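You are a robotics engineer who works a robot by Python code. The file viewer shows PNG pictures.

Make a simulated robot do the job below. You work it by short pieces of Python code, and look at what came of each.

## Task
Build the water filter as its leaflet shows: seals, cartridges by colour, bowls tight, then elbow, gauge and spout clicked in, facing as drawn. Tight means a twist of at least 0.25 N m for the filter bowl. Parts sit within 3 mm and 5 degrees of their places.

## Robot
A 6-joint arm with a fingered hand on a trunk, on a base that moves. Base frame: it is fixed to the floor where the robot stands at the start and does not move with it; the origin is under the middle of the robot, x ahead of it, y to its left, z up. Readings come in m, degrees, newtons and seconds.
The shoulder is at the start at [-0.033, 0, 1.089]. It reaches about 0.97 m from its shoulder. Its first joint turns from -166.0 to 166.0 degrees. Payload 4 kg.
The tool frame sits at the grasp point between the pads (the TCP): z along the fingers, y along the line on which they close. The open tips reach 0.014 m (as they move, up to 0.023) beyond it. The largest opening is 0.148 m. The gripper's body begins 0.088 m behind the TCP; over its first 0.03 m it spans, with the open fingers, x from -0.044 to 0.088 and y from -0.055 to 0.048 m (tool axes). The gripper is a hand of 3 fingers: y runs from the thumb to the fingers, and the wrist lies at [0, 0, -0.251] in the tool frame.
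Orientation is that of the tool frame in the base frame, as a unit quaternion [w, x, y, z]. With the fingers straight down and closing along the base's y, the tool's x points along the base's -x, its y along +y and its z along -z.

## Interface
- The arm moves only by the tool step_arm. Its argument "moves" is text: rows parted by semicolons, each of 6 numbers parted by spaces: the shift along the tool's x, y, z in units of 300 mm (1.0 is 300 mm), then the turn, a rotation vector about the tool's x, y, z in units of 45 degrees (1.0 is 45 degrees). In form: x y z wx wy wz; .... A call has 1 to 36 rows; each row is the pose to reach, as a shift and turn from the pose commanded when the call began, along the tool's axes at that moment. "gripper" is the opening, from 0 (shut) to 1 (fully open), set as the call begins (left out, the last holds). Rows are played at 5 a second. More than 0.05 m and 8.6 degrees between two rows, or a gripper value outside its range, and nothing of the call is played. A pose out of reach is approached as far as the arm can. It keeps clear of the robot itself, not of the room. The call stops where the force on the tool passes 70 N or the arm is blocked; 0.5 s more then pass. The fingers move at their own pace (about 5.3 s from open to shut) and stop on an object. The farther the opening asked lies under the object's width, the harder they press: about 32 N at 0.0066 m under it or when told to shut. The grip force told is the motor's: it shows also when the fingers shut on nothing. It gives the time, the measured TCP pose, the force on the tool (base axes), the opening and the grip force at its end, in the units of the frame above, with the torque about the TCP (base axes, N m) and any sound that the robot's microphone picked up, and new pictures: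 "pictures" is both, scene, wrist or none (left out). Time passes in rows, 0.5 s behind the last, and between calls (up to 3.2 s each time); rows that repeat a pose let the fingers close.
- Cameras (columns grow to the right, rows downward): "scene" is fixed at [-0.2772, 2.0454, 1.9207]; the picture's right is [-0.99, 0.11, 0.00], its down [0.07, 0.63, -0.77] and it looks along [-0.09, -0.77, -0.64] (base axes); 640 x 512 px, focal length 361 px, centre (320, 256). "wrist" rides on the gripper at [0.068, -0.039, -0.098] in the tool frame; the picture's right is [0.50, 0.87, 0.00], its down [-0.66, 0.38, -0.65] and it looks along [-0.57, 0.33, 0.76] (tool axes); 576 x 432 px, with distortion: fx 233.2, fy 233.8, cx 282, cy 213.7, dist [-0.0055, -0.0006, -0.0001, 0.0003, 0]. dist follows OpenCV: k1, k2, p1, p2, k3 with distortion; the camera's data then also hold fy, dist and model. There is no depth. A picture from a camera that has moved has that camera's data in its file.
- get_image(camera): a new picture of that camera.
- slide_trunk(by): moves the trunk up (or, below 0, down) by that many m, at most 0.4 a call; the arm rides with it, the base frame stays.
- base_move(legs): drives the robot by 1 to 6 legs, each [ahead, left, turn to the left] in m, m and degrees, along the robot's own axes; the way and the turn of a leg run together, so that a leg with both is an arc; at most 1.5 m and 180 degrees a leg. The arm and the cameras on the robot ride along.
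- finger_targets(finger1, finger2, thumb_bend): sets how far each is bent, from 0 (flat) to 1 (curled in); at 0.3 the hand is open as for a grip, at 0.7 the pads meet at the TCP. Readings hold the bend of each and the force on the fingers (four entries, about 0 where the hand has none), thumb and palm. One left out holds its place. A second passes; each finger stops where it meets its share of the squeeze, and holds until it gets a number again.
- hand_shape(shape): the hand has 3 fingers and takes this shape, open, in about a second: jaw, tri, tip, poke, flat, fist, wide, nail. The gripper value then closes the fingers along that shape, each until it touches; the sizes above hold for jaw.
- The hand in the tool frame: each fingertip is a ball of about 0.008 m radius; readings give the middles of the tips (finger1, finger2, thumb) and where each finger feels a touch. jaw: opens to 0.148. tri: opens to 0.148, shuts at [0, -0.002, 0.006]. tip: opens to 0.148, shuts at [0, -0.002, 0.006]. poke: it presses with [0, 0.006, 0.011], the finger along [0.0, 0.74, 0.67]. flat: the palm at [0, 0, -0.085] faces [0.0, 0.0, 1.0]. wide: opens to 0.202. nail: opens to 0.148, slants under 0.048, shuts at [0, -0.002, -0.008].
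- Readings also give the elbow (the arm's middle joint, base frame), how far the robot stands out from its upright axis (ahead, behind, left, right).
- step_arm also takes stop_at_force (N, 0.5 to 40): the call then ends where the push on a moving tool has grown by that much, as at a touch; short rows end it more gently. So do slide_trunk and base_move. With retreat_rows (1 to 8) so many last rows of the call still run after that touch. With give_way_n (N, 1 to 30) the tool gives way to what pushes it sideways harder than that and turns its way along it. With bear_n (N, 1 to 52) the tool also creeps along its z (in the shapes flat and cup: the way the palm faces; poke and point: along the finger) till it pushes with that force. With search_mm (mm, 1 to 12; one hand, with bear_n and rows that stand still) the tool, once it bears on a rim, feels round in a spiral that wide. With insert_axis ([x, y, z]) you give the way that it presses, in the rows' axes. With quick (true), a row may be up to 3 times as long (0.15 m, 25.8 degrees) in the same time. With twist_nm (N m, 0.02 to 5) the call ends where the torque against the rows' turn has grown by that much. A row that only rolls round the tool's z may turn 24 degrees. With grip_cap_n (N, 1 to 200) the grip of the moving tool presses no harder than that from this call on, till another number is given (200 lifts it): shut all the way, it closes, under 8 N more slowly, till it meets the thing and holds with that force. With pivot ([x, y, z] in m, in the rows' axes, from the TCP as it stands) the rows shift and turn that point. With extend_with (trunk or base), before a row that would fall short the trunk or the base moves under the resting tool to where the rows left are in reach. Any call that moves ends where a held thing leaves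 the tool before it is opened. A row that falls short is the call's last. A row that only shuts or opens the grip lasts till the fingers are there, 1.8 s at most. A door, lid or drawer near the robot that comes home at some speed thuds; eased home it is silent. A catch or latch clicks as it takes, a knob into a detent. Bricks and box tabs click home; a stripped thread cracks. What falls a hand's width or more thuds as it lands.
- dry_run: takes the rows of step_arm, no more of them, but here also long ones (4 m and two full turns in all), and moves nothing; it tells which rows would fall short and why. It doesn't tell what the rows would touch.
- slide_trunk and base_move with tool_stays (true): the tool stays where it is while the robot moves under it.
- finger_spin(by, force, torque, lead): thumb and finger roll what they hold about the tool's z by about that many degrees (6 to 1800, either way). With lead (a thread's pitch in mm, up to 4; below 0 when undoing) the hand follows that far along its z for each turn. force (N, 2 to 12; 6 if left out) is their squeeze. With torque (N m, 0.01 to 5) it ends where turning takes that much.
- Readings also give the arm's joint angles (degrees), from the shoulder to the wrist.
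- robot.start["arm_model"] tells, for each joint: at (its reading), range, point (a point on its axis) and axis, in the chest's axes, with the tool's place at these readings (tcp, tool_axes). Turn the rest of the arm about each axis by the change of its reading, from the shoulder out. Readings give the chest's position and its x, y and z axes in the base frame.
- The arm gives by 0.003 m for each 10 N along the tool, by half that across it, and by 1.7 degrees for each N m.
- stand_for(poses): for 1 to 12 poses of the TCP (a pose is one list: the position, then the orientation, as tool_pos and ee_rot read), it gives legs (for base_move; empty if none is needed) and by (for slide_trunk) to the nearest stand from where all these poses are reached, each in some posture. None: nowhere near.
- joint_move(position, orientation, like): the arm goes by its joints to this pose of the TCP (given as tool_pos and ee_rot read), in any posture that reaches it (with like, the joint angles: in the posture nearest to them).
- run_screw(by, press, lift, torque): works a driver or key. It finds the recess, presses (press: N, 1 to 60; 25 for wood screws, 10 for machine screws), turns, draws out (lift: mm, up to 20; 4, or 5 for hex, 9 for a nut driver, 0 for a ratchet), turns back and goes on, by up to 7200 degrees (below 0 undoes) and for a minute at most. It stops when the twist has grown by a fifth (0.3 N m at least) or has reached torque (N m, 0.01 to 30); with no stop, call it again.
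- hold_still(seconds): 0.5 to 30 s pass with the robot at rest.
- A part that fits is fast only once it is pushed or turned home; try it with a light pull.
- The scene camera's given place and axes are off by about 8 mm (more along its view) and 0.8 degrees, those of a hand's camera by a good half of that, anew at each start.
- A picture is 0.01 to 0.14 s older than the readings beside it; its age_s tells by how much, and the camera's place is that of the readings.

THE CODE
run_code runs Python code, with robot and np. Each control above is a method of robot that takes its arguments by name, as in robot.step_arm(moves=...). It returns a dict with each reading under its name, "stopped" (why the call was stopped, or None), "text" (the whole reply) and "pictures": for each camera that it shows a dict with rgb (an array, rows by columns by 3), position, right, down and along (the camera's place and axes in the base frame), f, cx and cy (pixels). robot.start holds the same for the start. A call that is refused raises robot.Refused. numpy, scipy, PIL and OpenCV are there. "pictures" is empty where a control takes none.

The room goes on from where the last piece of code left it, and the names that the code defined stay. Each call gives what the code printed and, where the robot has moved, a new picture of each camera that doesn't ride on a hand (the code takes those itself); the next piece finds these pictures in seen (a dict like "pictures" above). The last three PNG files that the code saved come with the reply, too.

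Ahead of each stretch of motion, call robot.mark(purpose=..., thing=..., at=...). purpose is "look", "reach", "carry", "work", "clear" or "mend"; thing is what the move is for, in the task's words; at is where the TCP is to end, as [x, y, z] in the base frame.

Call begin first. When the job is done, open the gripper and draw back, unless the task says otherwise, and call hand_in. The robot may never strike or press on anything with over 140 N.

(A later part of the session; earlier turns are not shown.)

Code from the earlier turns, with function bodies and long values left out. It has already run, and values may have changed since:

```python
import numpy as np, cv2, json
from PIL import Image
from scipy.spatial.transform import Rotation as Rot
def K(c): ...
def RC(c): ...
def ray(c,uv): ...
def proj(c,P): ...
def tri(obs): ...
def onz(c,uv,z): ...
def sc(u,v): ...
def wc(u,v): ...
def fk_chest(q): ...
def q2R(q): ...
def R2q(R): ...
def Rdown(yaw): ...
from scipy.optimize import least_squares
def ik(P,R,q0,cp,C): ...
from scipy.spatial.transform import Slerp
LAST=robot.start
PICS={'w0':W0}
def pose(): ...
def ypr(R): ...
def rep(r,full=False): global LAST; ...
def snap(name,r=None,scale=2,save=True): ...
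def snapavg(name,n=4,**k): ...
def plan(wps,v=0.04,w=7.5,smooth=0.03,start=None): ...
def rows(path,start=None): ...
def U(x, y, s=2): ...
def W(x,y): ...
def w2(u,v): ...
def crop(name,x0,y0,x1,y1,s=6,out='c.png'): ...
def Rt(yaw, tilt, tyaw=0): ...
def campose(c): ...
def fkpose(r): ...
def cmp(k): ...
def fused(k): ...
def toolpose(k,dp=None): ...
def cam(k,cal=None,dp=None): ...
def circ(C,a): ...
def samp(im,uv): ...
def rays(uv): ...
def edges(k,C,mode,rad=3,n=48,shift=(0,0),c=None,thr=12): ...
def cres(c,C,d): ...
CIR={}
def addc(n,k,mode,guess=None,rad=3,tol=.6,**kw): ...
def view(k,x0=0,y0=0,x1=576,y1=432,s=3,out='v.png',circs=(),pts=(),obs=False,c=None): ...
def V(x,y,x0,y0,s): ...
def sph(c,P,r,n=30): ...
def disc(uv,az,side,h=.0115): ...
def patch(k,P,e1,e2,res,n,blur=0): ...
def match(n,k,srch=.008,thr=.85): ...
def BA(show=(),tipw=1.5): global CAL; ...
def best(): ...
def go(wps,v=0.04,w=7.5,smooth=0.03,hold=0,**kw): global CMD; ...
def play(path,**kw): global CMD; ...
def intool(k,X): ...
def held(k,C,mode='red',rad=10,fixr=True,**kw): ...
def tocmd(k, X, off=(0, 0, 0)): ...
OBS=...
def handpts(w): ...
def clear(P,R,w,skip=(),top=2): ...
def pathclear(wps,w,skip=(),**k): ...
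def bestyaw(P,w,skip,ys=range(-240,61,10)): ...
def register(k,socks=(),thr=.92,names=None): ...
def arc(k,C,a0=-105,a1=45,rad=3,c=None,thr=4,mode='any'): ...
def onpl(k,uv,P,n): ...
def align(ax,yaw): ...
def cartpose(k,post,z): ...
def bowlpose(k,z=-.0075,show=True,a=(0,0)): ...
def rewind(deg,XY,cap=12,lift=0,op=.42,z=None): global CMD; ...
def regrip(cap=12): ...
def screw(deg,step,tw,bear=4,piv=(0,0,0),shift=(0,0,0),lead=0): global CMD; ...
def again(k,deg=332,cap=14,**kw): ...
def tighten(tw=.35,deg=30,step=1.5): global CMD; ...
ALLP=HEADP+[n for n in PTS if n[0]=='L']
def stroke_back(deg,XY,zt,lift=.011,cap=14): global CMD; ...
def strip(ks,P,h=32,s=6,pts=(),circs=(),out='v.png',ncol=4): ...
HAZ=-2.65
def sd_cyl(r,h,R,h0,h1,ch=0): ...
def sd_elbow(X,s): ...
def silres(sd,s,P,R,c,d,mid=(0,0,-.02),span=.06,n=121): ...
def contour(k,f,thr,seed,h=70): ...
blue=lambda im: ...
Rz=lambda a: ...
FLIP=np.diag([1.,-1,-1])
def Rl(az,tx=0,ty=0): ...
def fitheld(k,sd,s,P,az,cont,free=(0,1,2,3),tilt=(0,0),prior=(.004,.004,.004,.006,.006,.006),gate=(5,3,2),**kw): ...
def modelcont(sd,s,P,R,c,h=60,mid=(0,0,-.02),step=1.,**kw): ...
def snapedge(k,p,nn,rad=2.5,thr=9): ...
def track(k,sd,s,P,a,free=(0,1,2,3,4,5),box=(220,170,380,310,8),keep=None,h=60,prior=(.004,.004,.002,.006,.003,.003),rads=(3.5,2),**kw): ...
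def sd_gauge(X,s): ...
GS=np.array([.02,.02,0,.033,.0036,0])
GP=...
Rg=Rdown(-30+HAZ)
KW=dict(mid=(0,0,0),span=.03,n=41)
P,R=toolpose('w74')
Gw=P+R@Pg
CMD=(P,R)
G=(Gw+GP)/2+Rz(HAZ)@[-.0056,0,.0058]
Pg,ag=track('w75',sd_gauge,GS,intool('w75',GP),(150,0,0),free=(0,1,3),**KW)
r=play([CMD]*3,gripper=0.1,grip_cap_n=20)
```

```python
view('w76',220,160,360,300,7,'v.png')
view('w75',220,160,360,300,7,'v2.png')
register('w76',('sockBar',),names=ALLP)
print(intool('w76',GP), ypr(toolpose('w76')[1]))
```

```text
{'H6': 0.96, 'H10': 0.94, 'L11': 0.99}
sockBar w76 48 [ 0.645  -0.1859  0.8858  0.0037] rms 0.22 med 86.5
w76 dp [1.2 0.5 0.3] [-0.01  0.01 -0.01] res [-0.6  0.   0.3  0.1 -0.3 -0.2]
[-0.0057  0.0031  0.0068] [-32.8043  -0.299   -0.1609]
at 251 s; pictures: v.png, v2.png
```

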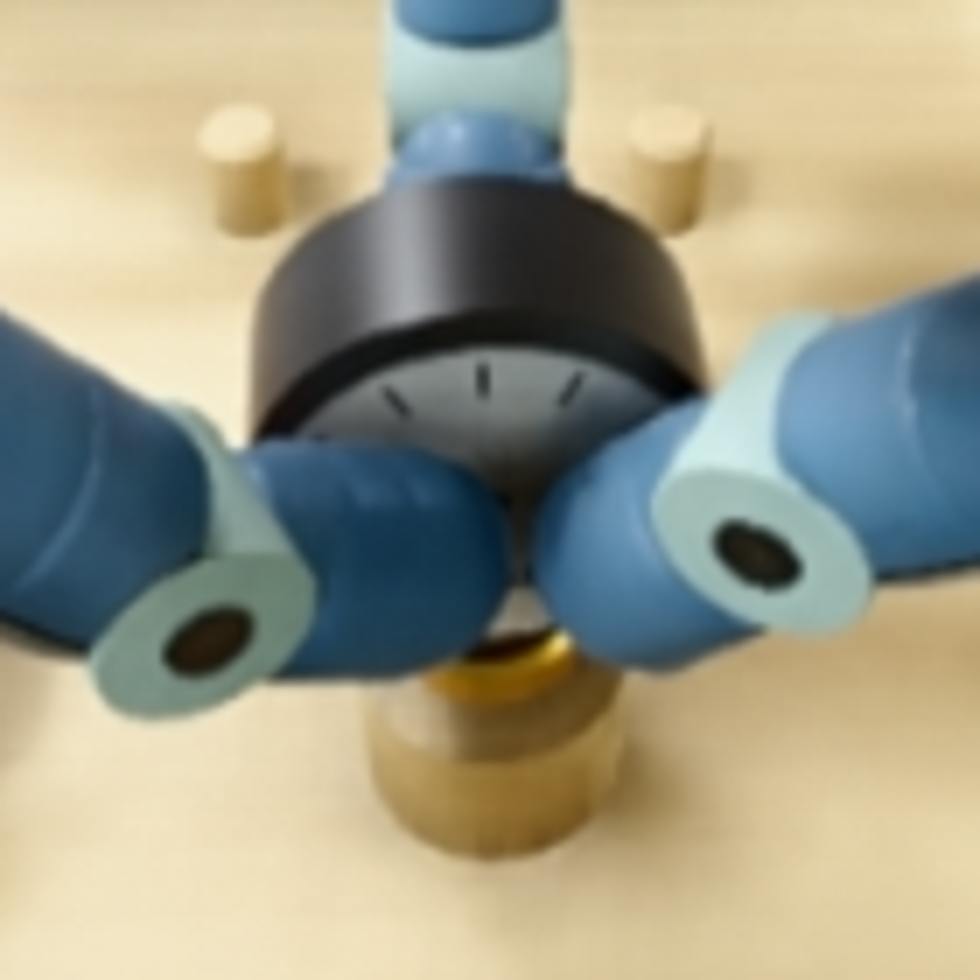

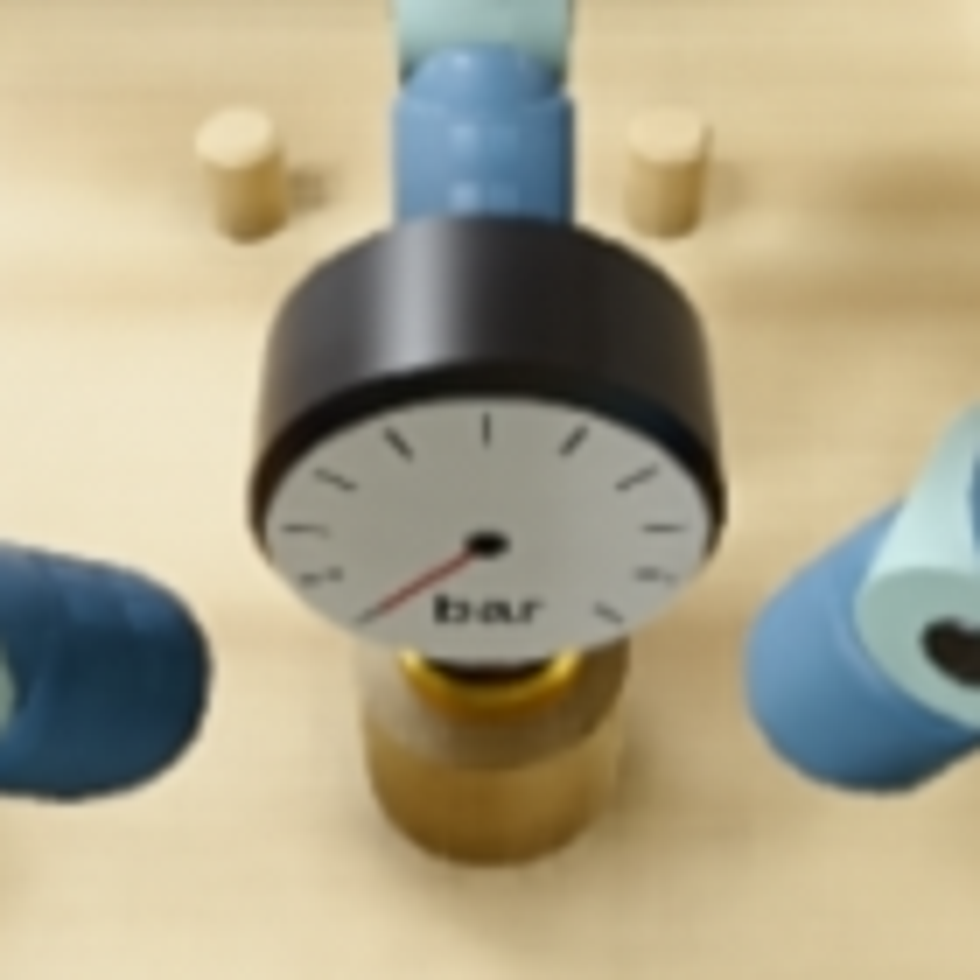

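```python
P=CMD[0]+[0,0,0.035]
robot.mark(purpose='carry',thing='gauge',at=[0.642,-0.185,0.955])
r=go([(P,None)],v=0.008,stop_at_force=10)
print(r['touch'],r['fingertips'])
snapavg('w77',scale=2,save=True)
view('w77',220,160,360,300,7,'v.png')
```

```text
t 253.0 stop None pos [ 0.476  -0.1454  0.9254] ypr [-32.88  -0.28  -0.15] F [0.5, 0.4, -0.4] M [0.02, 0.0, -0.01] w 0.023 gf 17.2 ff [10.6, 19.2, 0.0, 0.1, 12.4, 0.0]
  extra {'touch': [[0.0034, -0.0009, 0.0041], [-0.0148, 0.0094, 0.0059], [-0.0028, -0.0094, 0.0031]], "joints allow a turn about the tool's z of": [260.0, -80.0]}
  best [ 0.475  -0.1466  0.9245] best-cmd [-1.3 -1.5  1.7] [-0.32 -0.23 -0.23]
[[0.0034, -0.0009, 0.0041], [-0.0148, 0.0094, 0.0059], [-0.0028, -0.0094, 0.0031]] [[0.0079, -0.0019, -0.0008], [-0.0192, 0.0125, 0.0076], [0.0001, -0.0121, 0.0025]]
at 253 s; pictures: scene, w77.png, v.png
```

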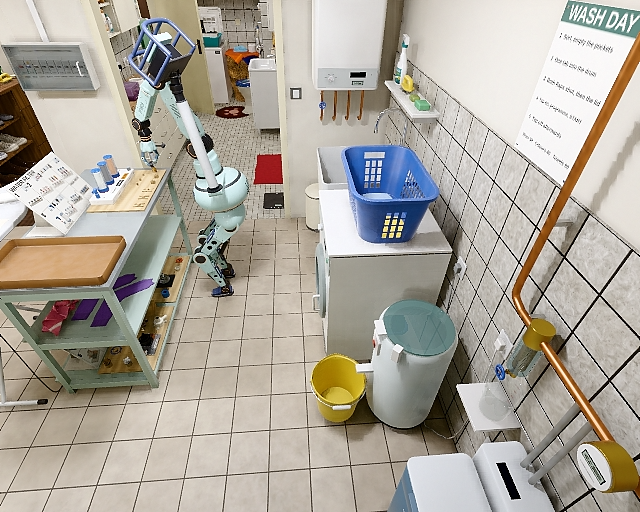

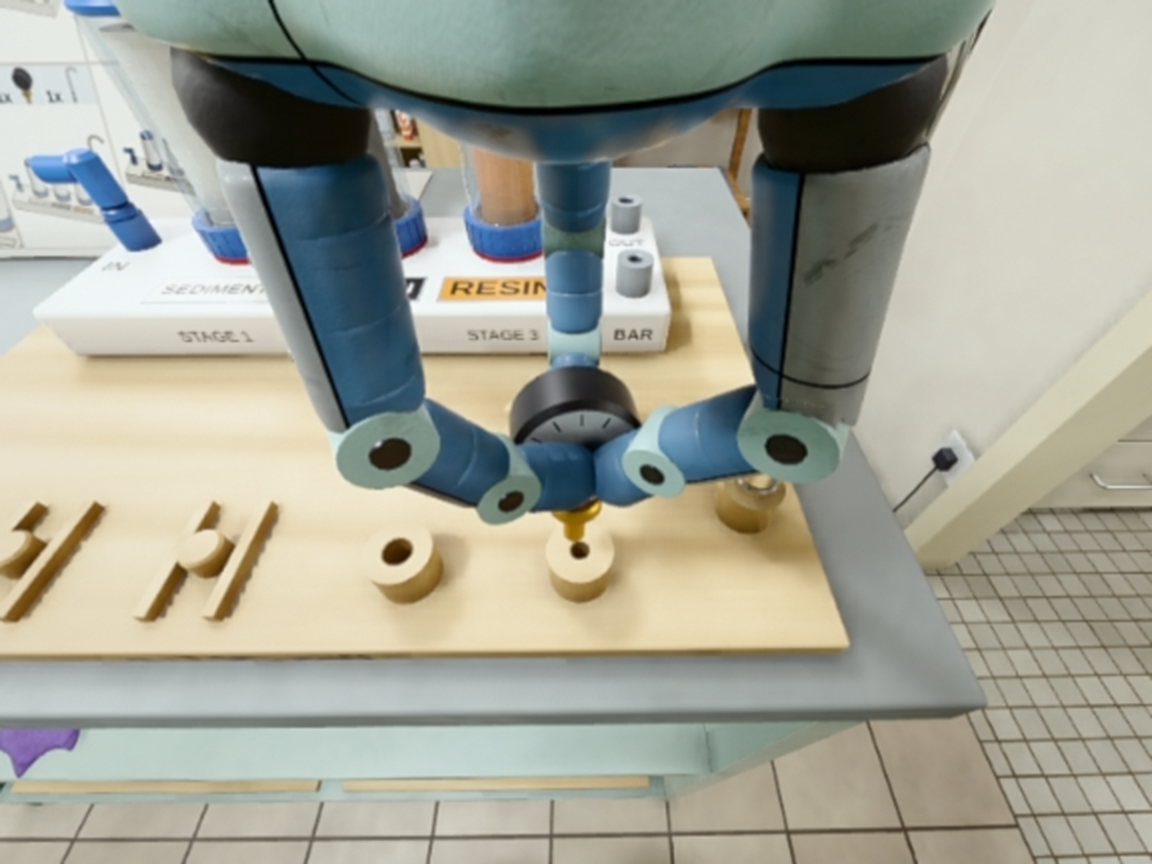

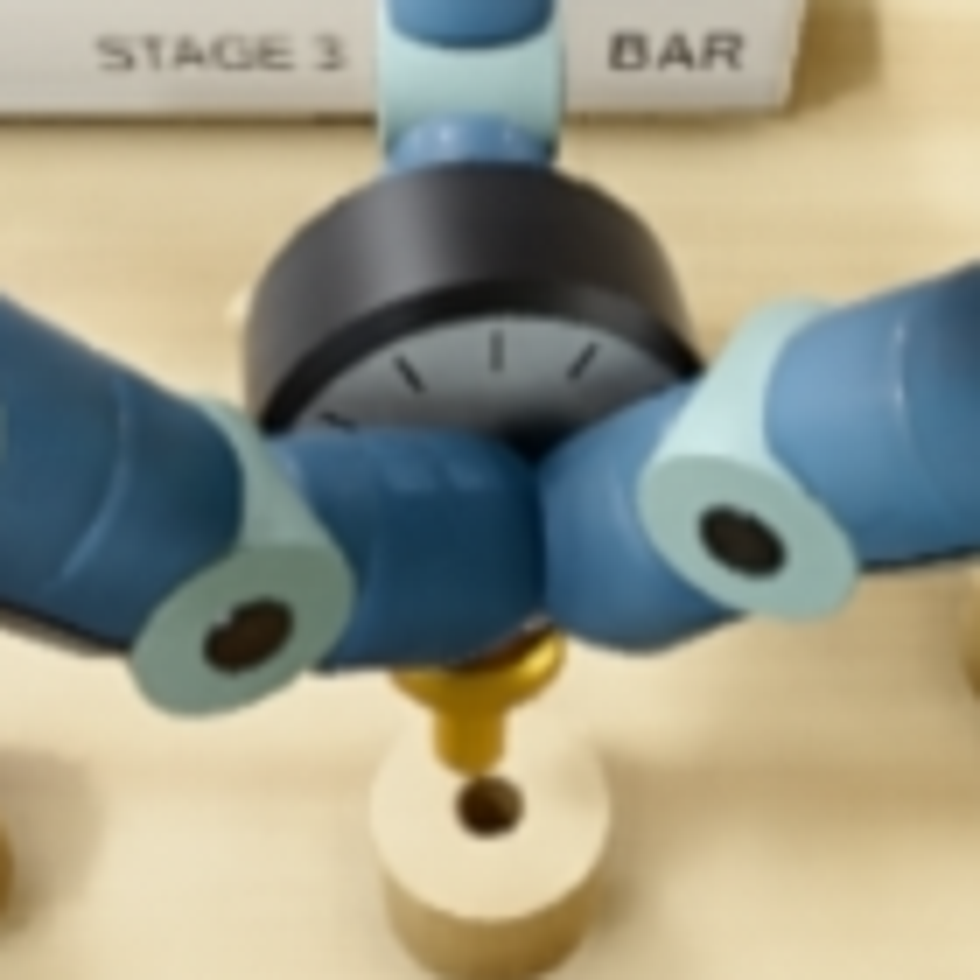

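```python
print(FLIP)
snapavg('w77b',n=8,save=False)
view('w77b',245,175,330,280,10,'v.png')
view('w75',245,175,330,280,10,'v2.png')
view('w76',245,175,330,280,10,'v3.png')
print(LAST['fingertips'],LAST['touch'])
```

```text
[[ 1.  0.  0.]
 [ 0. -1.  0.]
 [ 0.  0. -1.]]
[[0.0079, -0.0019, -0.0008], [-0.0192, 0.0125, 0.0076], [0.0001, -0.0121, 0.0025]] [[0.0034, -0.0009, 0.0041], [-0.0148, 0.0094, 0.0059], [-0.0028, -0.0094, 0.0031]]
at 253 s; pictures: v.png, v2.png, v3.png
```

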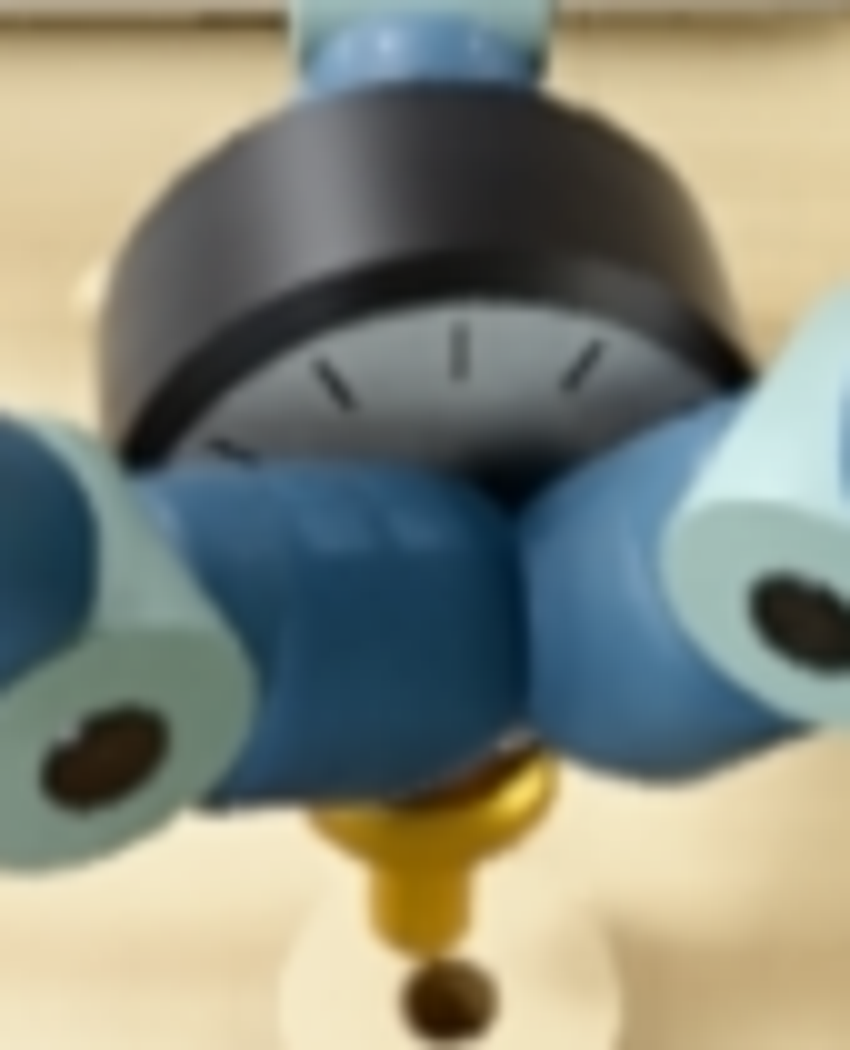

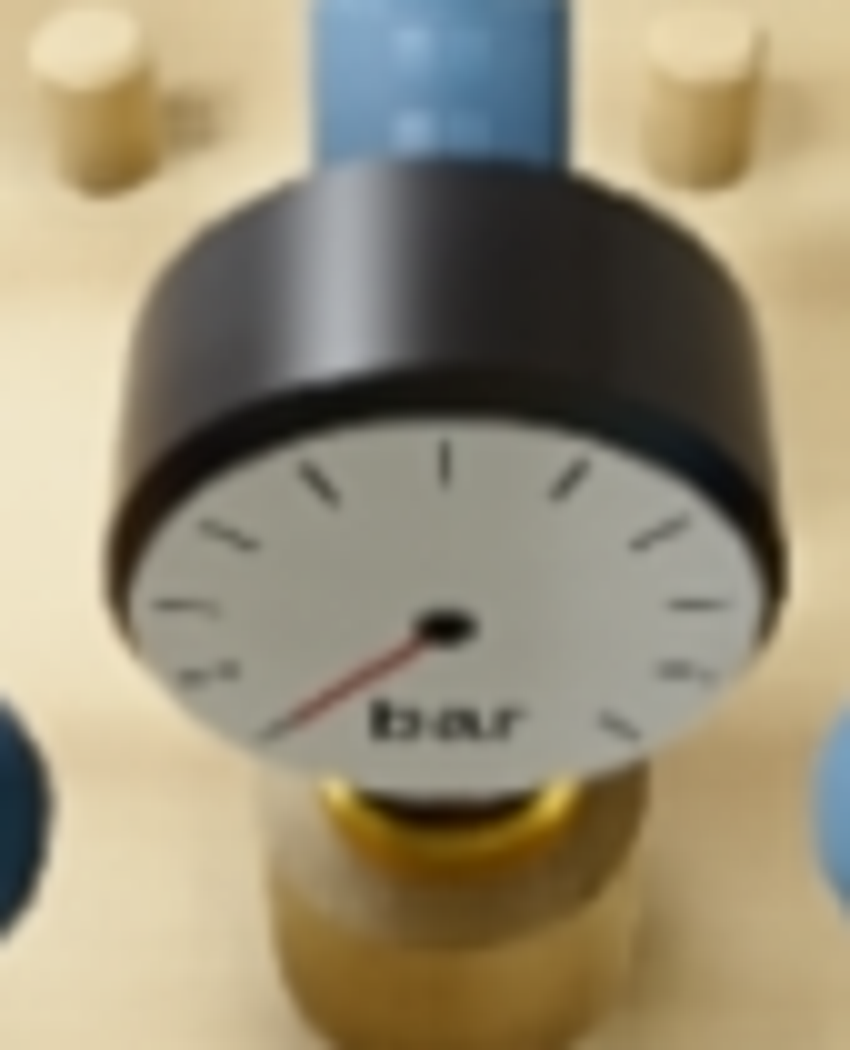

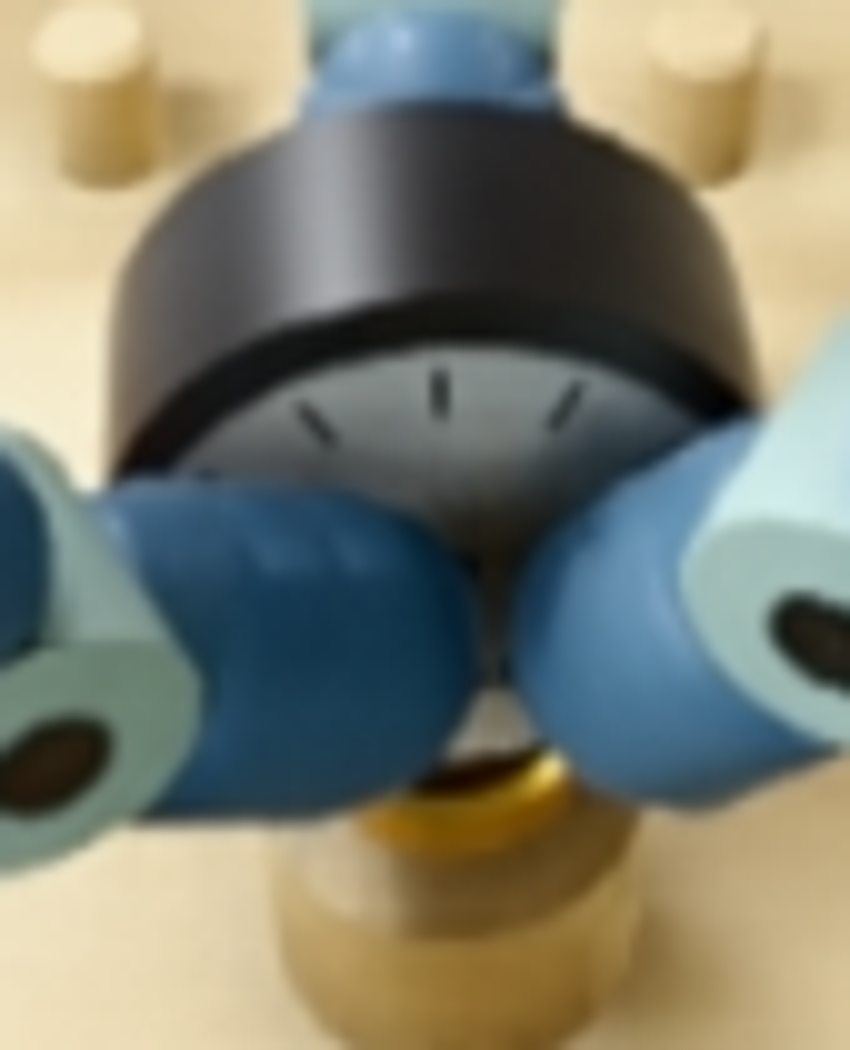

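```python
Vg=lambda x,y:V(x,y,245,175,10)
def poly(k,pts,rad=1.5,step=8,thr=6,f=Vg):
    pts=np.array(pts,float);from scipy.interpolate import splprep,splev
    tck,_=splprep(pts.T,s=0,k=min(2,len(pts)-1));L=np.linalg.norm(np.diff(pts,axis=0),axis=1).sum();u=np.linspace(0,1,max(int(L/step),2))
    p=np.array([f(*q) for q in np.array(splev(u,tck)).T]);t=np.array(splev(u,tck,der=1)).T;nn=np.c_[t[:,1],-t[:,0]];nn/=np.linalg.norm(nn,axis=1)[:,None]
    return snapedge(k,p,nn,rad,thr)
def sd_g2(X,s):
    rg,tg,rn,hn,rs,Ls,ro=s;r=np.hypot(X[...,0],X[...,1]);z=X[...,2]
    d=sd_cyl(np.hypot(X[...,1],z),X[...,0],rg,-tg/2,tg/2,ro)
    d=np.minimum(d,sd_cyl(r,z,rn,-hn,-hn+.003,.0008))
    return np.minimum(d,sd_cyl(r,z,rs,-hn-Ls,0,.001)) if Ls>0 else d
GO={}
GO['w75']=dict(t={-5:(279,728),-4:(208,674),-3:(186,605),-2:(229,535),-1:(321,483),0:(446,463),1:(570,481),2:(661,532),3:(699,603),4:(689,672),5:(620,727)},
  d=poly('w75',[(130,600),(170,520),(280,445),(445,414),(600,440),(720,515),(762,600)]),
  s=np.vstack([poly('w75',[(105,580),(120,420),(138,320),(200,235),(300,177),(440,155),(580,175),(680,225),(750,310),(772,430),(786,580)]),poly('w75',[(330,820),(380,865),(450,880),(520,865),(572,820)])]),stem=False)
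GO['w76']=dict(t={-1:(318,424),0:(441,393),1:(567,405)},
  d=poly('w76',[(190,462),(300,380),(450,344),(600,365),(690,420)]),
  s=np.vstack([poly('w76',[(110,460),(112,340),(135,255),(200,178),(290,122),(430,100),(560,117),(660,165),(725,255),(756,390)]),poly('w76',[(370,836),(450,855),(520,838),(560,800)])]),stem=False)
GO['w77b']=dict(t={-1:(336,385),0:(460,350),1:(584,367)},
  d=poly('w77b',[(175,455),(250,375),(360,320),(480,298),(610,320),(705,385)]),
  s=np.vstack([poly('w77b',[(100,430),(100,340),(125,255),(190,175),(285,112),(430,80),(550,97),(640,145),(705,230),(748,355)]),poly('w77b',[(312,822),(335,848),(362,865)]),poly('w77b',[(482,862),(530,828),(555,785)]),poly('w77b',[(370,880),(372,915),(388,945),(420,957),(455,943),(468,915),(470,880)])]),stem=True)
c0=cam(None)
def gres(o,x,D):
    P,R=x[:3],Rl(*x[3:]*1e3);s=list(D[:7]);xd,rd,rt=D[7:]
    if not o['stem']: s[5]=0
    r=[silres(sd_g2,s,P,R,c0,rays(o['s']),mid=(0,0,-.015),span=.045,n=46)/.3/2]
    for i,uv in o['t'].items():
        a=np.radians(27*i);r.append((proj(c0,P+R@[-xd,-rt*np.sin(a),rt*np.cos(a)])[0]-o.get('f',Vg)(*uv))/.25)
    Rc=np.array([c0['right'],c0['down'],c0['along']]).T;Dd=rays(o['d'])@Rc.T@R;oo=R.T@(c0['position']-P);X=oo+Dd*((-xd-oo[0])/Dd[:,0])[:,None]
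    r.append((np.hypot(X[:,1],X[:,2])-rd)/.0005/.3/2)
    return np.concatenate(r)
D0=np.array([.0195,.0195,.008,.034,.0035,.017,.0012,.0102,.0172,.014]);Ds=np.array([.0005,.001,.001,.0007,.0003,.002,.0005,.001,.001,.001])
up75=toolpose('w75')[1].T@[0,0,1];t75=np.degrees([up75[1],-up75[0]]);print(up75,t75,Rl(150,*t75)[:,2],intool('w75',GP))
x75=np.r_[intool('w75',GP),.150,t75/1e3];ks=list(GO)
def f(y):
    D=y[:10];xs=y[10:].reshape(-1,6)
    return np.concatenate([(D-D0)/Ds,(xs[0]-x75)/[.0015,.0015,.0008,.003,.0005,.0005]]+[gres(GO[k],x,D) for k,x in zip(ks,xs)])
y0=np.r_[D0,x75,x75+[-.001,.001,-.001,-.004,0,0],x75+[0,0,-.002,-.008,.004,.006]]
o=least_squares(f,y0,x_scale=1e-3,loss='soft_l1',max_nfev=40);GD=o.x[:10];print(GD,np.median(abs(o.fun)),abs(o.fun).max())
sig=np.sqrt(np.diag(np.linalg.inv(o.jac.T@o.jac)))
for i,k in enumerate(ks):
    x=o.x[10+6*i:16+6*i];GO[k]['x']=x;R=Rl(*x[3:]*1e3);print(k,(x*1e3).round(1),(sig[10+6*i:16+6*i]*1e3).round(1),'up',R[:,2],'tip',x[:3]+R@[0,0,-GD[3]-GD[5]])
```

```text
[-0.0042 -0.0025 -1.    ] [-0.142   0.2413] [-0.0042 -0.0025 -1.    ] [-0.0061  0.0042  0.0062]
[0.0195 0.0188 0.0089 0.0332 0.0037 0.017  0.0016 0.0105 0.0179 0.0146] 0.17675213420696823 2.244778588029772
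w75 [ -4.5   2.5   6.7 149.6  -0.3   0.6] [0.6 0.3 0.8 0.1 0.2 0.2] up [-0.01   -0.0048 -0.9999] tip [-0.004   0.0027  0.0569]
w76 [ -6.4   4.4   5.2 145.7   1.4   1.7] [0.6 0.4 0.8 0.2 0.3 0.3] up [-0.029   0.0242 -0.9993] tip [-0.0049  0.0032  0.0553]
w77b [ -6.6   4.9   4.8 142.1   2.    7. ] [0.6 0.4 0.8 0.2 0.2 0.2] up [-0.1218  0.0342 -0.992 ] tip [-0.0005  0.0032  0.0546]
at 253 s; pictures: none, as the robot has not moved
```

```python
x=GO['w75']['x'];Rw=toolpose('w75')[1]@Rl(*x[3:]*1e3);print('az in holder',np.degrees(np.arctan2(Rw[1,0],Rw[0,0])))
x=GO['w77b']['x'];Rgt=Rl(*x[3:]*1e3);tipg=x[:3]+Rgt@[0,0,-GD[3]-GD[5]]
Rgi=Rz(HAZ)@Rgt.T;print(ypr(Rgi))
SB=np.array(CIR['sockBar'][:3]);print(CIR['sockBar'])
Ph=SB+[0,0,.009]-Rgi@tipg;print(Ph)
print(clear(Ph,Rgi,.023,('gauge','sockBar'),4),clear(Ph-[0,0,.03],Rgi,.023,('gauge','sockBar'),4),clear(Ph-[0,0,.03],Rgi,.045,('gauge','sockBar'),4))
for mid in [(.57,-.135,.96),(.6,-.14,.96),(.61,-.13,.96)]:
    Rm=Slerp([0,1],Rot.from_matrix([CMD[1],Rgi]))(.7).as_matrix()
    print(mid,pathclear([(mid,Rm),(Ph+[0,0,.008],Rgi),(Ph,Rgi)],.023,('gauge',)))
```

```text
az in holder -2.4293496008743696
[-40.6492  -6.9973   1.9763]
[ 0.647  -0.1853  0.8858  0.0037]
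[ 0.6382 -0.1845  0.9488]
[(11.1, 'spout6'), (24.4, 'spout5'), (38.2, 'spout4'), (39.7, 'spout3')] [(17.6, 'spout6'), (25.7, 'spout5'), (36.0, 'spout4'), (37.2, 'bowlR')] [(16.3, 'spout6'), (25.7, 'spout5'), (36.0, 'spout4'), (37.2, 'bowlR')]
(0.57, -0.135, 0.96) (4.2, 'spout6')
(0.6, -0.14, 0.96) (7.8, 'spout6')
(0.61, -0.13, 0.96) (10.2, 'spout6')
at 253 s; pictures: none, as the robot has not moved
```

```python
Ph=SB+[0,0,.007]-Rgi@tipg
S=handpts(.023);X=Ph+S[:,:3]@Rgi.T;x_,y_,r_,z0_,z1_=OBS['spout6'];print(OBS['spout6'])
dr=np.hypot(X[:,0]-x_,X[:,1]-y_)-r_;dz=np.maximum(X[:,2]-z1_,z0_-X[:,2]);d=np.where((dr>0)&(dz>0),np.hypot(dr,dz),np.maximum(dr,dz))-S[:,3]
for i in np.argsort(d)[:4]: print(S[i],X[i],d[i])
res=[]
for mx in(.58,.6,.62):
  for my in(-.115,-.125,-.135):
    for fr in(.5,1):
      Rm=Slerp([0,1],Rot.from_matrix([CMD[1],Rgi]))(fr).as_matrix()
      res.append((pathclear([((mx,my,.945),Rm),(Ph,Rgi)],.023,('gauge',)),mx,my,fr))
print(sorted(res)[::-1][:8])
```

```text
(np.float64(0.5731383086372841), np.float64(-0.22956483497160068), 0.006, np.float64(1.0037447768510106), np.float64(1.0157447768510106))
[-0.     -0.0475 -0.0587  0.0123] [ 0.6007 -0.2176  1.0033] 0.011739032273241582
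[-0.     -0.0504 -0.0503  0.0122] [ 0.5998 -0.2202  0.995 ] 0.011756510899043282
[-0.     -0.0447 -0.067   0.0125] [ 0.6016 -0.2149  1.0117] 0.013523387071965268
[-0.     -0.0533 -0.042   0.012 ] [ 0.5989 -0.2228  0.9866] 0.014807696331949421
[((11.7, 'spout6'), 0.62, -0.125, 1), ((11.7, 'spout6'), 0.62, -0.125, 0.5), ((11.7, 'spout6'), 0.62, -0.135, 1), ((11.7, 'spout6'), 0.62, -0.135, 0.5), ((11.6, 'spout6'), 0.6, -0.115, 0.5), ((11.4, 'spout6'), 0.6, -0.115, 1), ((11.3, 'spout6'), 0.6, -0.125, 0.5), ((11.2, 'spout6'), 0.6, -0.125, 1)]
at 253 s; pictures: none, as the robot has not moved
```

```python
robot.mark(purpose='carry',thing='gauge',at=list(Ph))
Rm=Slerp([0,1],Rot.from_matrix([CMD[1],Rgi]))(.85).as_matrix()
r=go([((.615,-.128,.949),Rm),(Ph,Rgi)],v=.022)
print(r['fingertips'])
snapavg('w78',n=6,scale=2,save=True)
view('w78',245,175,330,280,10,'v.png',circs=[CIR['sockBar']])
```

```text
t 255.7 stop None pos [ 0.6371 -0.1851  0.9504] ypr [-40.47  -7.46   1.65] F [-0.7, 0.2, -0.3] M [0.01, -0.01, -0.03] w 0.0231 gf 16.4 ff [11.5, 17.9, 0.0, 0.1, 11.1, 0.1]
  extra {'touch': [[0.0047, -0.0019, 0.0024], [-0.014, 0.0103, 0.0062], [-0.0025, -0.0079, 0.0017]], "joints allow a turn about the tool's z of": [240.0, -100.0]}
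  best [ 0.6355 -0.1859  0.9495] best-cmd [-2.8 -1.4  2.7] [-0.48 -0.16  0.15]
[[0.0083, -0.003, -0.0014], [-0.0182, 0.013, 0.0063], [0.0001, -0.0121, 0.0025]]
at 256 s; pictures: scene, w78.png, v.png
```

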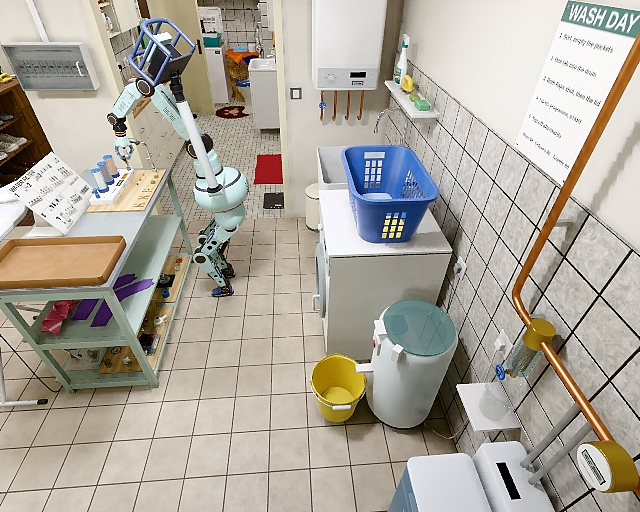

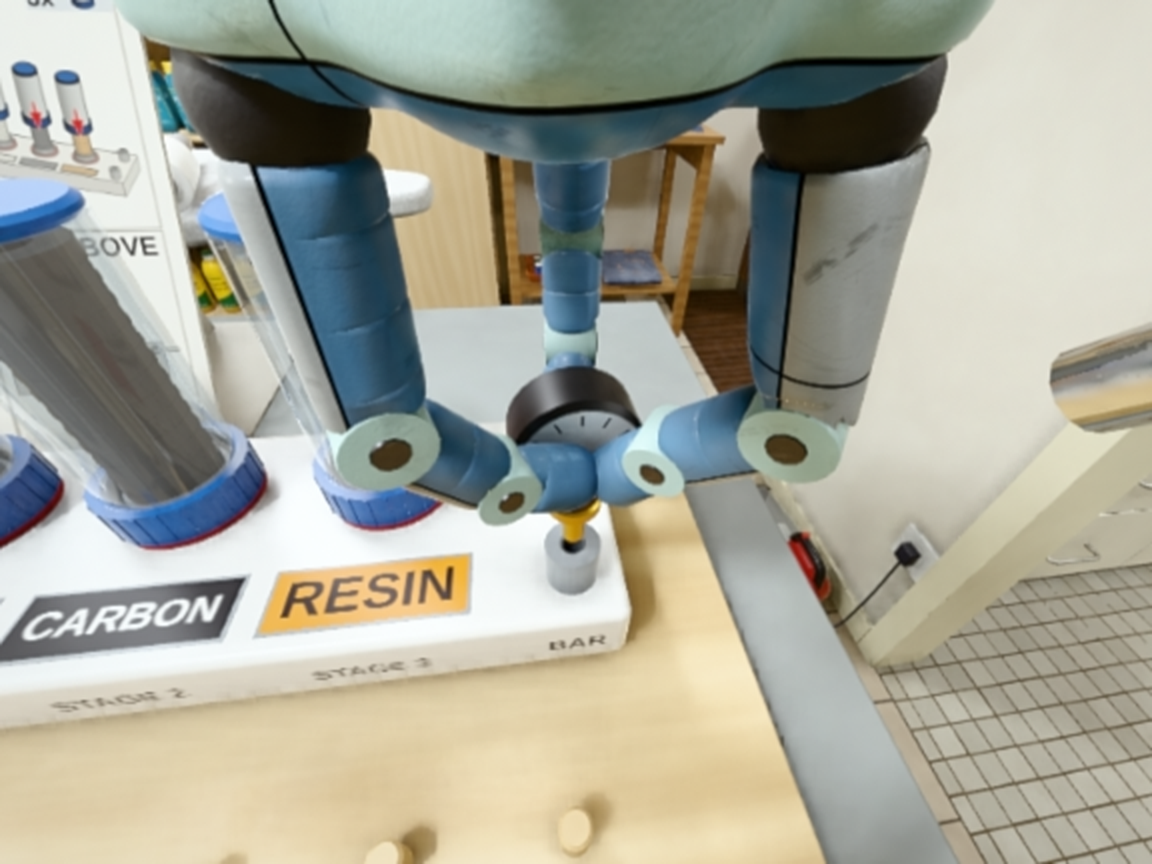

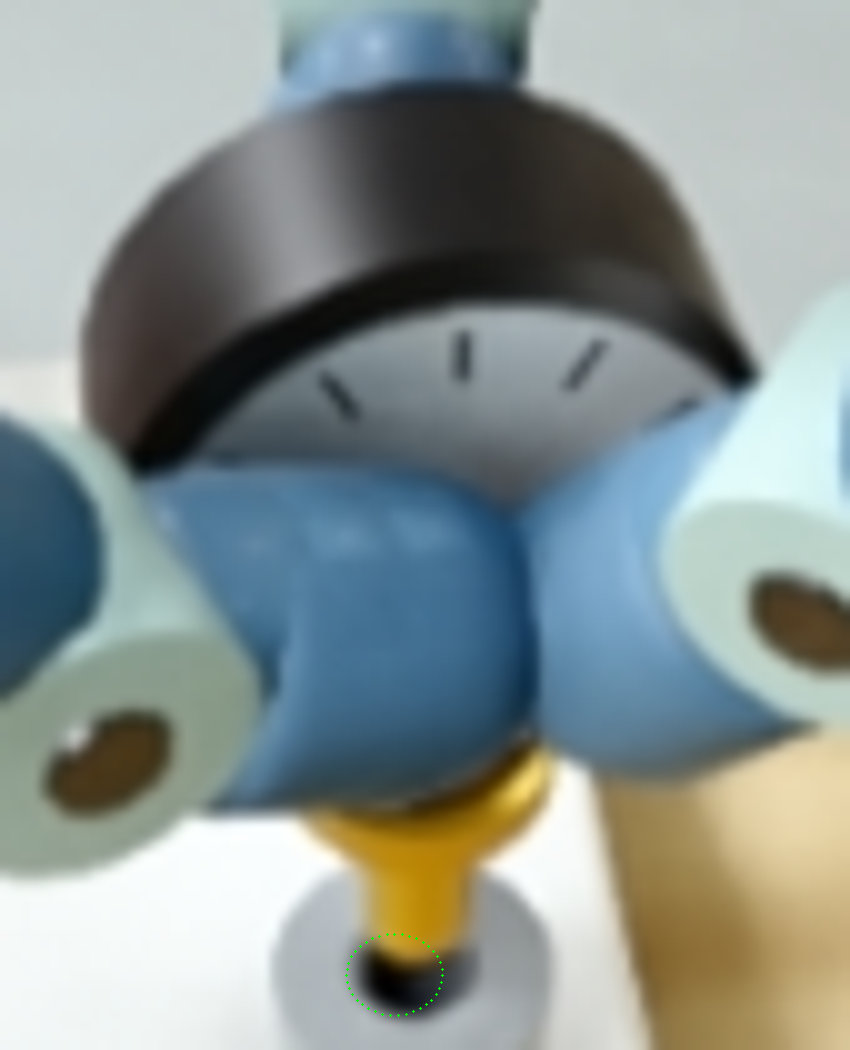

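```python
GO['w78']=dict(t={-1:(340,395),0:(463,356),1:(586,365)},
  d=poly('w78',[(195,445),(265,378),(370,322),(490,299),(610,315),(715,380)]),
  s=np.vstack([poly('w78',[(82,415),(81,340),(105,258),(180,172),(275,115),(420,82),(535,95),(620,135),(690,215),(750,355)]),poly('w78',[(310,828),(335,852),(358,866)]),poly('w78',[(482,860),(528,826),(553,785)]),poly('w78',[(367,885),(368,918),(385,950),(415,962),(450,948),(466,918),(468,885)])]),stem=True)
def gfit(k,x0):
    o=least_squares(lambda x:gres(GO[k],x,GD),x0,x_scale=1e-3,loss='soft_l1');x=o.x;GO[k]['x']=x;R=Rl(*x[3:]*1e3);tip=x[:3]+R@[0,0,-GD[3]-GD[5]]
    P_,R_=toolpose(k);Rw=R_@R
    print(k,(x*1e3).round(1),np.median(abs(o.fun)).round(2),'tip',tip,'world tip',P_+R_@tip,'centre',P_+R_@x[:3],'up',Rw[:,2],'az',np.degrees(np.arctan2(Rw[1,0],Rw[0,0])).round(1));return x,R,tip
register('w78',(),names=ALLP,thr=.9)
x,Rgt,tipg=gfit('w78',GO['w77b']['x'])
view('w78',260,245,315,305,16,'v.png',circs=[CIR['sockBar'],[*SB,.0108],[*SB[:2],.8667,.0108]])
```

```text
{'H4': 0.97, 'H5': 0.96, 'H6': 0.93, 'H7': 0.92, 'H8': 0.94}
w78 dp [ 0.2  0.8 -0.3] [ 0.   -0.   -0.02] res [-0.2  0.1  0.4 -0.2 -0.6  0.4  0.   0.1  0.5 -0.8]
w78 [ -5.9   5.    4.4 137.9   2.    6.5] 0.21 tip [-0.0002  0.0033  0.0542] world tip [ 0.6444 -0.1857  0.8955] centre [ 0.644  -0.185   0.9457] up [-0.0089  0.0151  0.9998] az 1.7
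at 256 s; pictures: v.png
```

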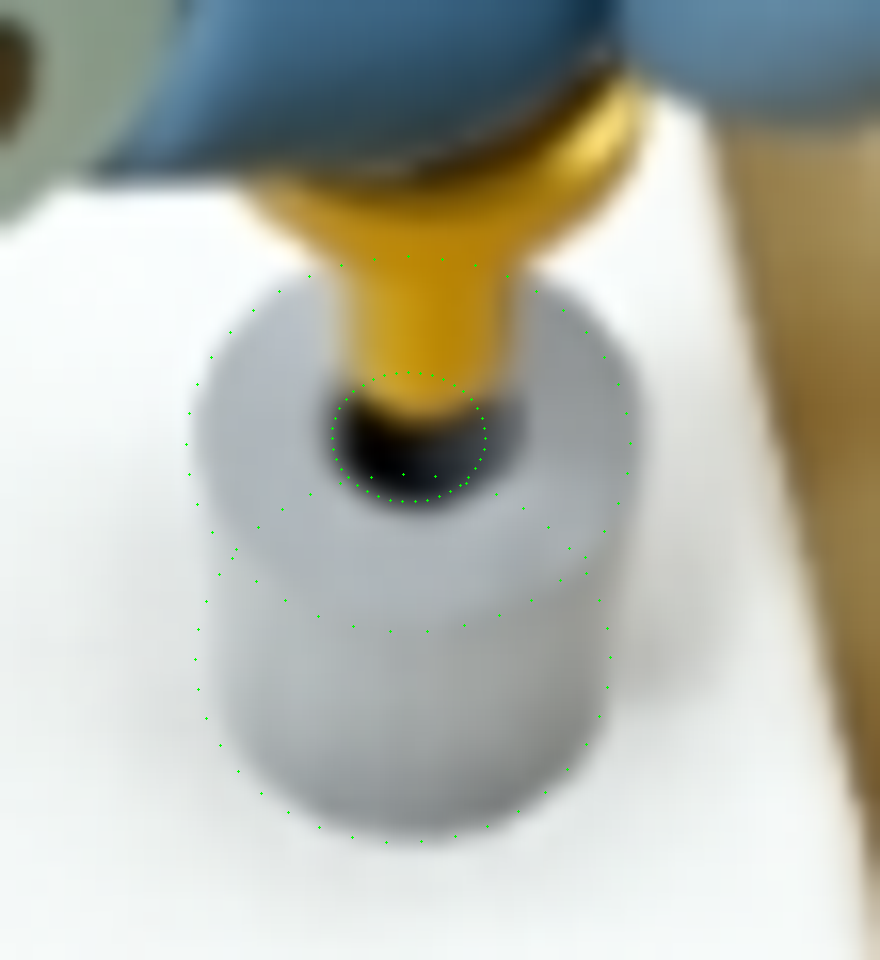

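```python
def aim(k,Rpt,tip,Rwant,X):
    P_,R_=toolpose(k);Rn=Rwant@Rpt.T;Pn=np.array(X)-Rn@tip
    return CMD[0]+Pn-P_, Rn@R_.T@CMD[1]
Pn,Rn=aim('w78',Rgt,tipg,Rz(HAZ-.5),(0.6472,-0.1859,0.8885));print(Pn,ypr(Rn))
robot.mark(purpose='carry',thing='gauge',at=list(Pn))
r=go([(Pn,Rn)],v=.003,w=2,stop_at_force=4)
print(r['fingertips'])
snapavg('w79',n=6,save=False)
register('w79',(),names=ALLP,thr=.9)
view('w79',245,175,330,290,9,'v.png',circs=[[*SB,.0048],[*SB,.0108],[*SB[:2],.8667,.0108]])
view('w79',245,175,330,280,10,'v2.png')
```

```text
[ 0.6415 -0.1848  0.9399] [-45.5426  -6.0471   2.2997]
t 257.0 stop None pos [ 0.6401 -0.1857  0.9445] ypr [-45.49  -6.36   2.04] F [0.4, 0.3, -1.0] M [0.02, 0.02, 0.0] w 0.0226 gf 17.7 ff [10.8, 19.3, 0.0, 0.0, 13.6, 0.1]
  extra {'touch': [[0.003, -0.002, 0.0042], [-0.0159, 0.0068, 0.0062], [-0.0028, -0.0089, 0.0018]], "joints allow a turn about the tool's z of": [240.0, -100.0]}
  best [ 0.6385 -0.1863  0.9431] best-cmd [-3.1 -1.5  3.2] [-0.39 -0.06 -0.01]
[[0.007, -0.0023, -0.0006], [-0.0196, 0.0111, 0.007], [0.0001, -0.0121, 0.0025]]
{'H5': 0.95, 'H6': 0.93, 'H7': 0.91, 'H8': 0.94}
w79 dp [ 0.6  0.5 -0.1] [ 0.01 -0.   -0.01] res [ 0.1 -0.1 -0.6  0.5  0.   0.2  0.5 -0.9]
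at 257 s; pictures: scene, v.png, v2.png
```

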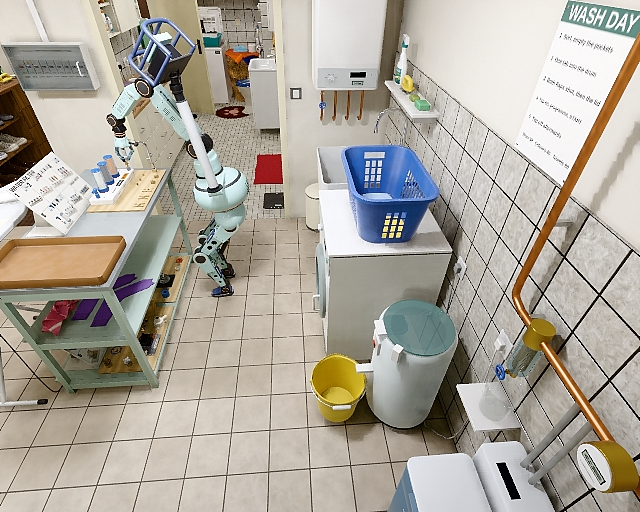

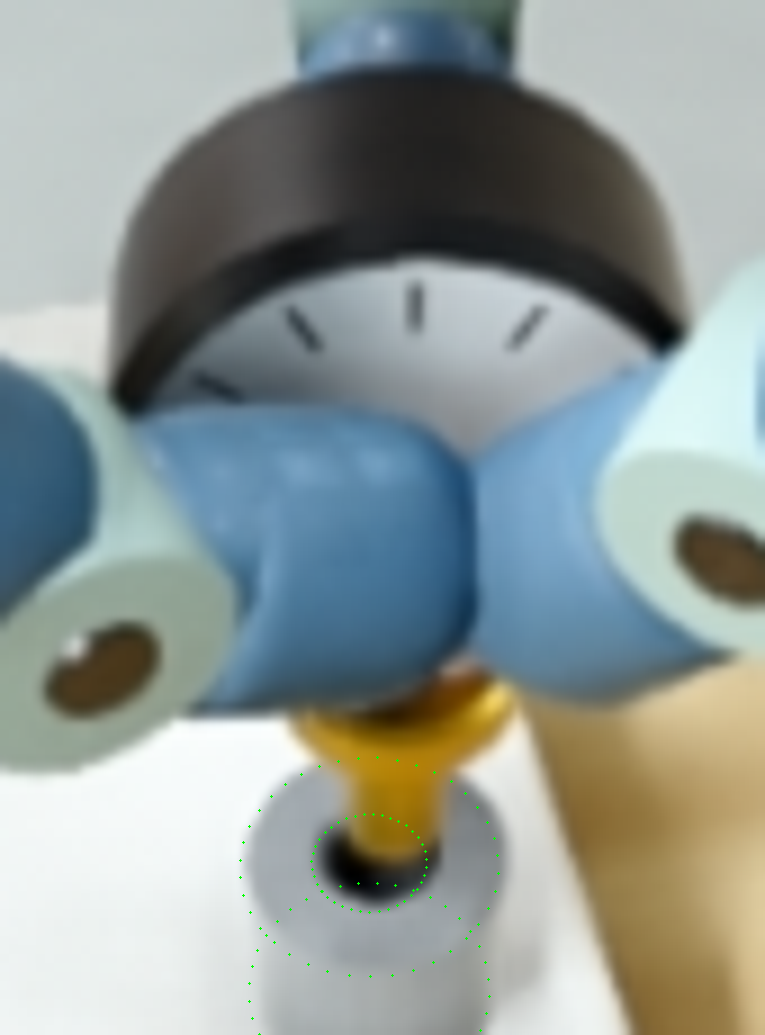

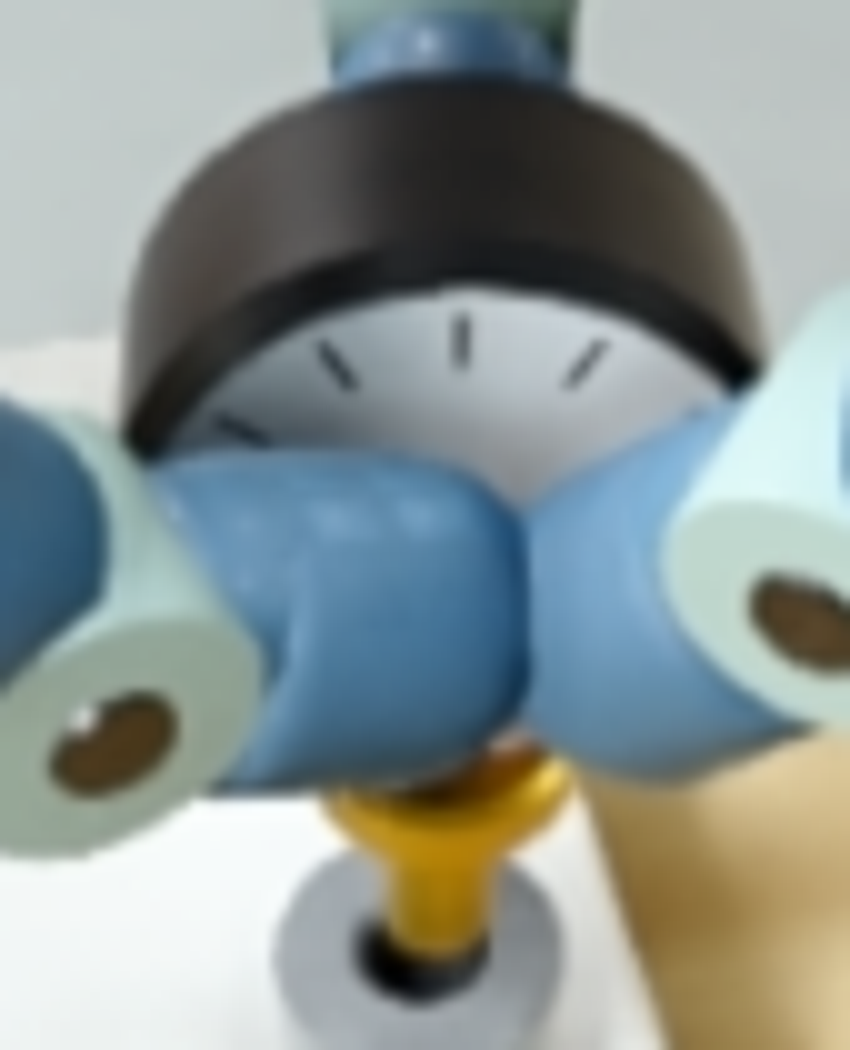

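```python
def gauto(k,x0,stem=True,out='v.png'):
    x=np.array(x0);gray=PICS[k]['rgb'].astype(float).mean(2);from scipy.ndimage import grey_closing
    bh=grey_closing(gray,size=(5,5))-gray
    for rad in(5,3,1.5):
        P,R=x[:3],Rl(*x[3:]*1e3);s=list(GD[:7]);xd,rd,rt=GD[7:]
        if not stem: s[5]=0
        t={}
        for i in(-1,0,1):
            a=np.radians(27*i);uv=proj(c0,P+R@[-xd,-rt*np.sin(a),rt*np.cos(a)])[0]
            for it in range(4):
                yy,xx=np.mgrid[:432,:576];m=(np.hypot(xx-uv[0],yy-uv[1])<4)*np.maximum(bh-12,0);uv=np.array([(m*xx).sum(),(m*yy).sum()])/m.sum()
            t[i]=tuple(uv)
        a=np.radians(np.arange(-42,43,2.));p=proj(c0,P+np.c_[-xd+0*a,-rd*np.sin(a),rd*np.cos(a)]@R.T);g=np.gradient(p,axis=0);nn=np.c_[g[:,1],-g[:,0]];nn/=np.linalg.norm(nn,axis=1)[:,None]
        d=snapedge(k,p,nn,min(rad,2.5),6)
        p,nn=modelcont(sd_g2,s,P,R,c0,55,mid=(0,0,-.008),span=.05,n=51);v=431-p[:,1];m=(v<210)|(v>257.5)
        e=snapedge(k,p[m],nn[m],rad,7)
        GO[k]=dict(t=t,d=d,s=e,stem=stem,f=lambda a,b:(a,b))
        x=least_squares(lambda x:gres(GO[k],x,GD),x,x_scale=1e-3,loss='soft_l1' if rad>4 else 'cauchy').x
    x,R,tip=gfit(k,x)
    view(k,245,175,330,290,9,out,circs=[[*SB,.0048],[*SB,.0108]]);im=np.array(Image.open(out))
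    p,_=modelcont(sd_g2,list(GD[:7]),x[:3],R,c0,55,mid=(0,0,-.008),span=.05,n=51)
    for q,col in((p,(0,255,255)),(e,(255,0,0)),(d,(255,0,0)),(list(t.values()),(255,0,255))):
        for uv in q: cv2.circle(im,(int(round((575-uv[0]-245+.5)*9-.5)),int(round((431-uv[1]-175+.5)*9-.5))),2,col,-1)
    Image.fromarray(im).save(out);return x,R,tip
x,Rgt,tipg=gauto('w79',GO['w77b']['x']+[-.0006,-.001,0,.003,0,0])
```

```text
w79 [ -7.9   4.4   5.  146.6   2.6   7.5] 0.2 tip [-0.0013  0.0021  0.0547] world tip [ 0.6474 -0.1876  0.8889] centre [ 0.6484 -0.188   0.9391] up [ 0.0198 -0.0079  0.9998] az -12.1
at 257 s; pictures: v.png
```

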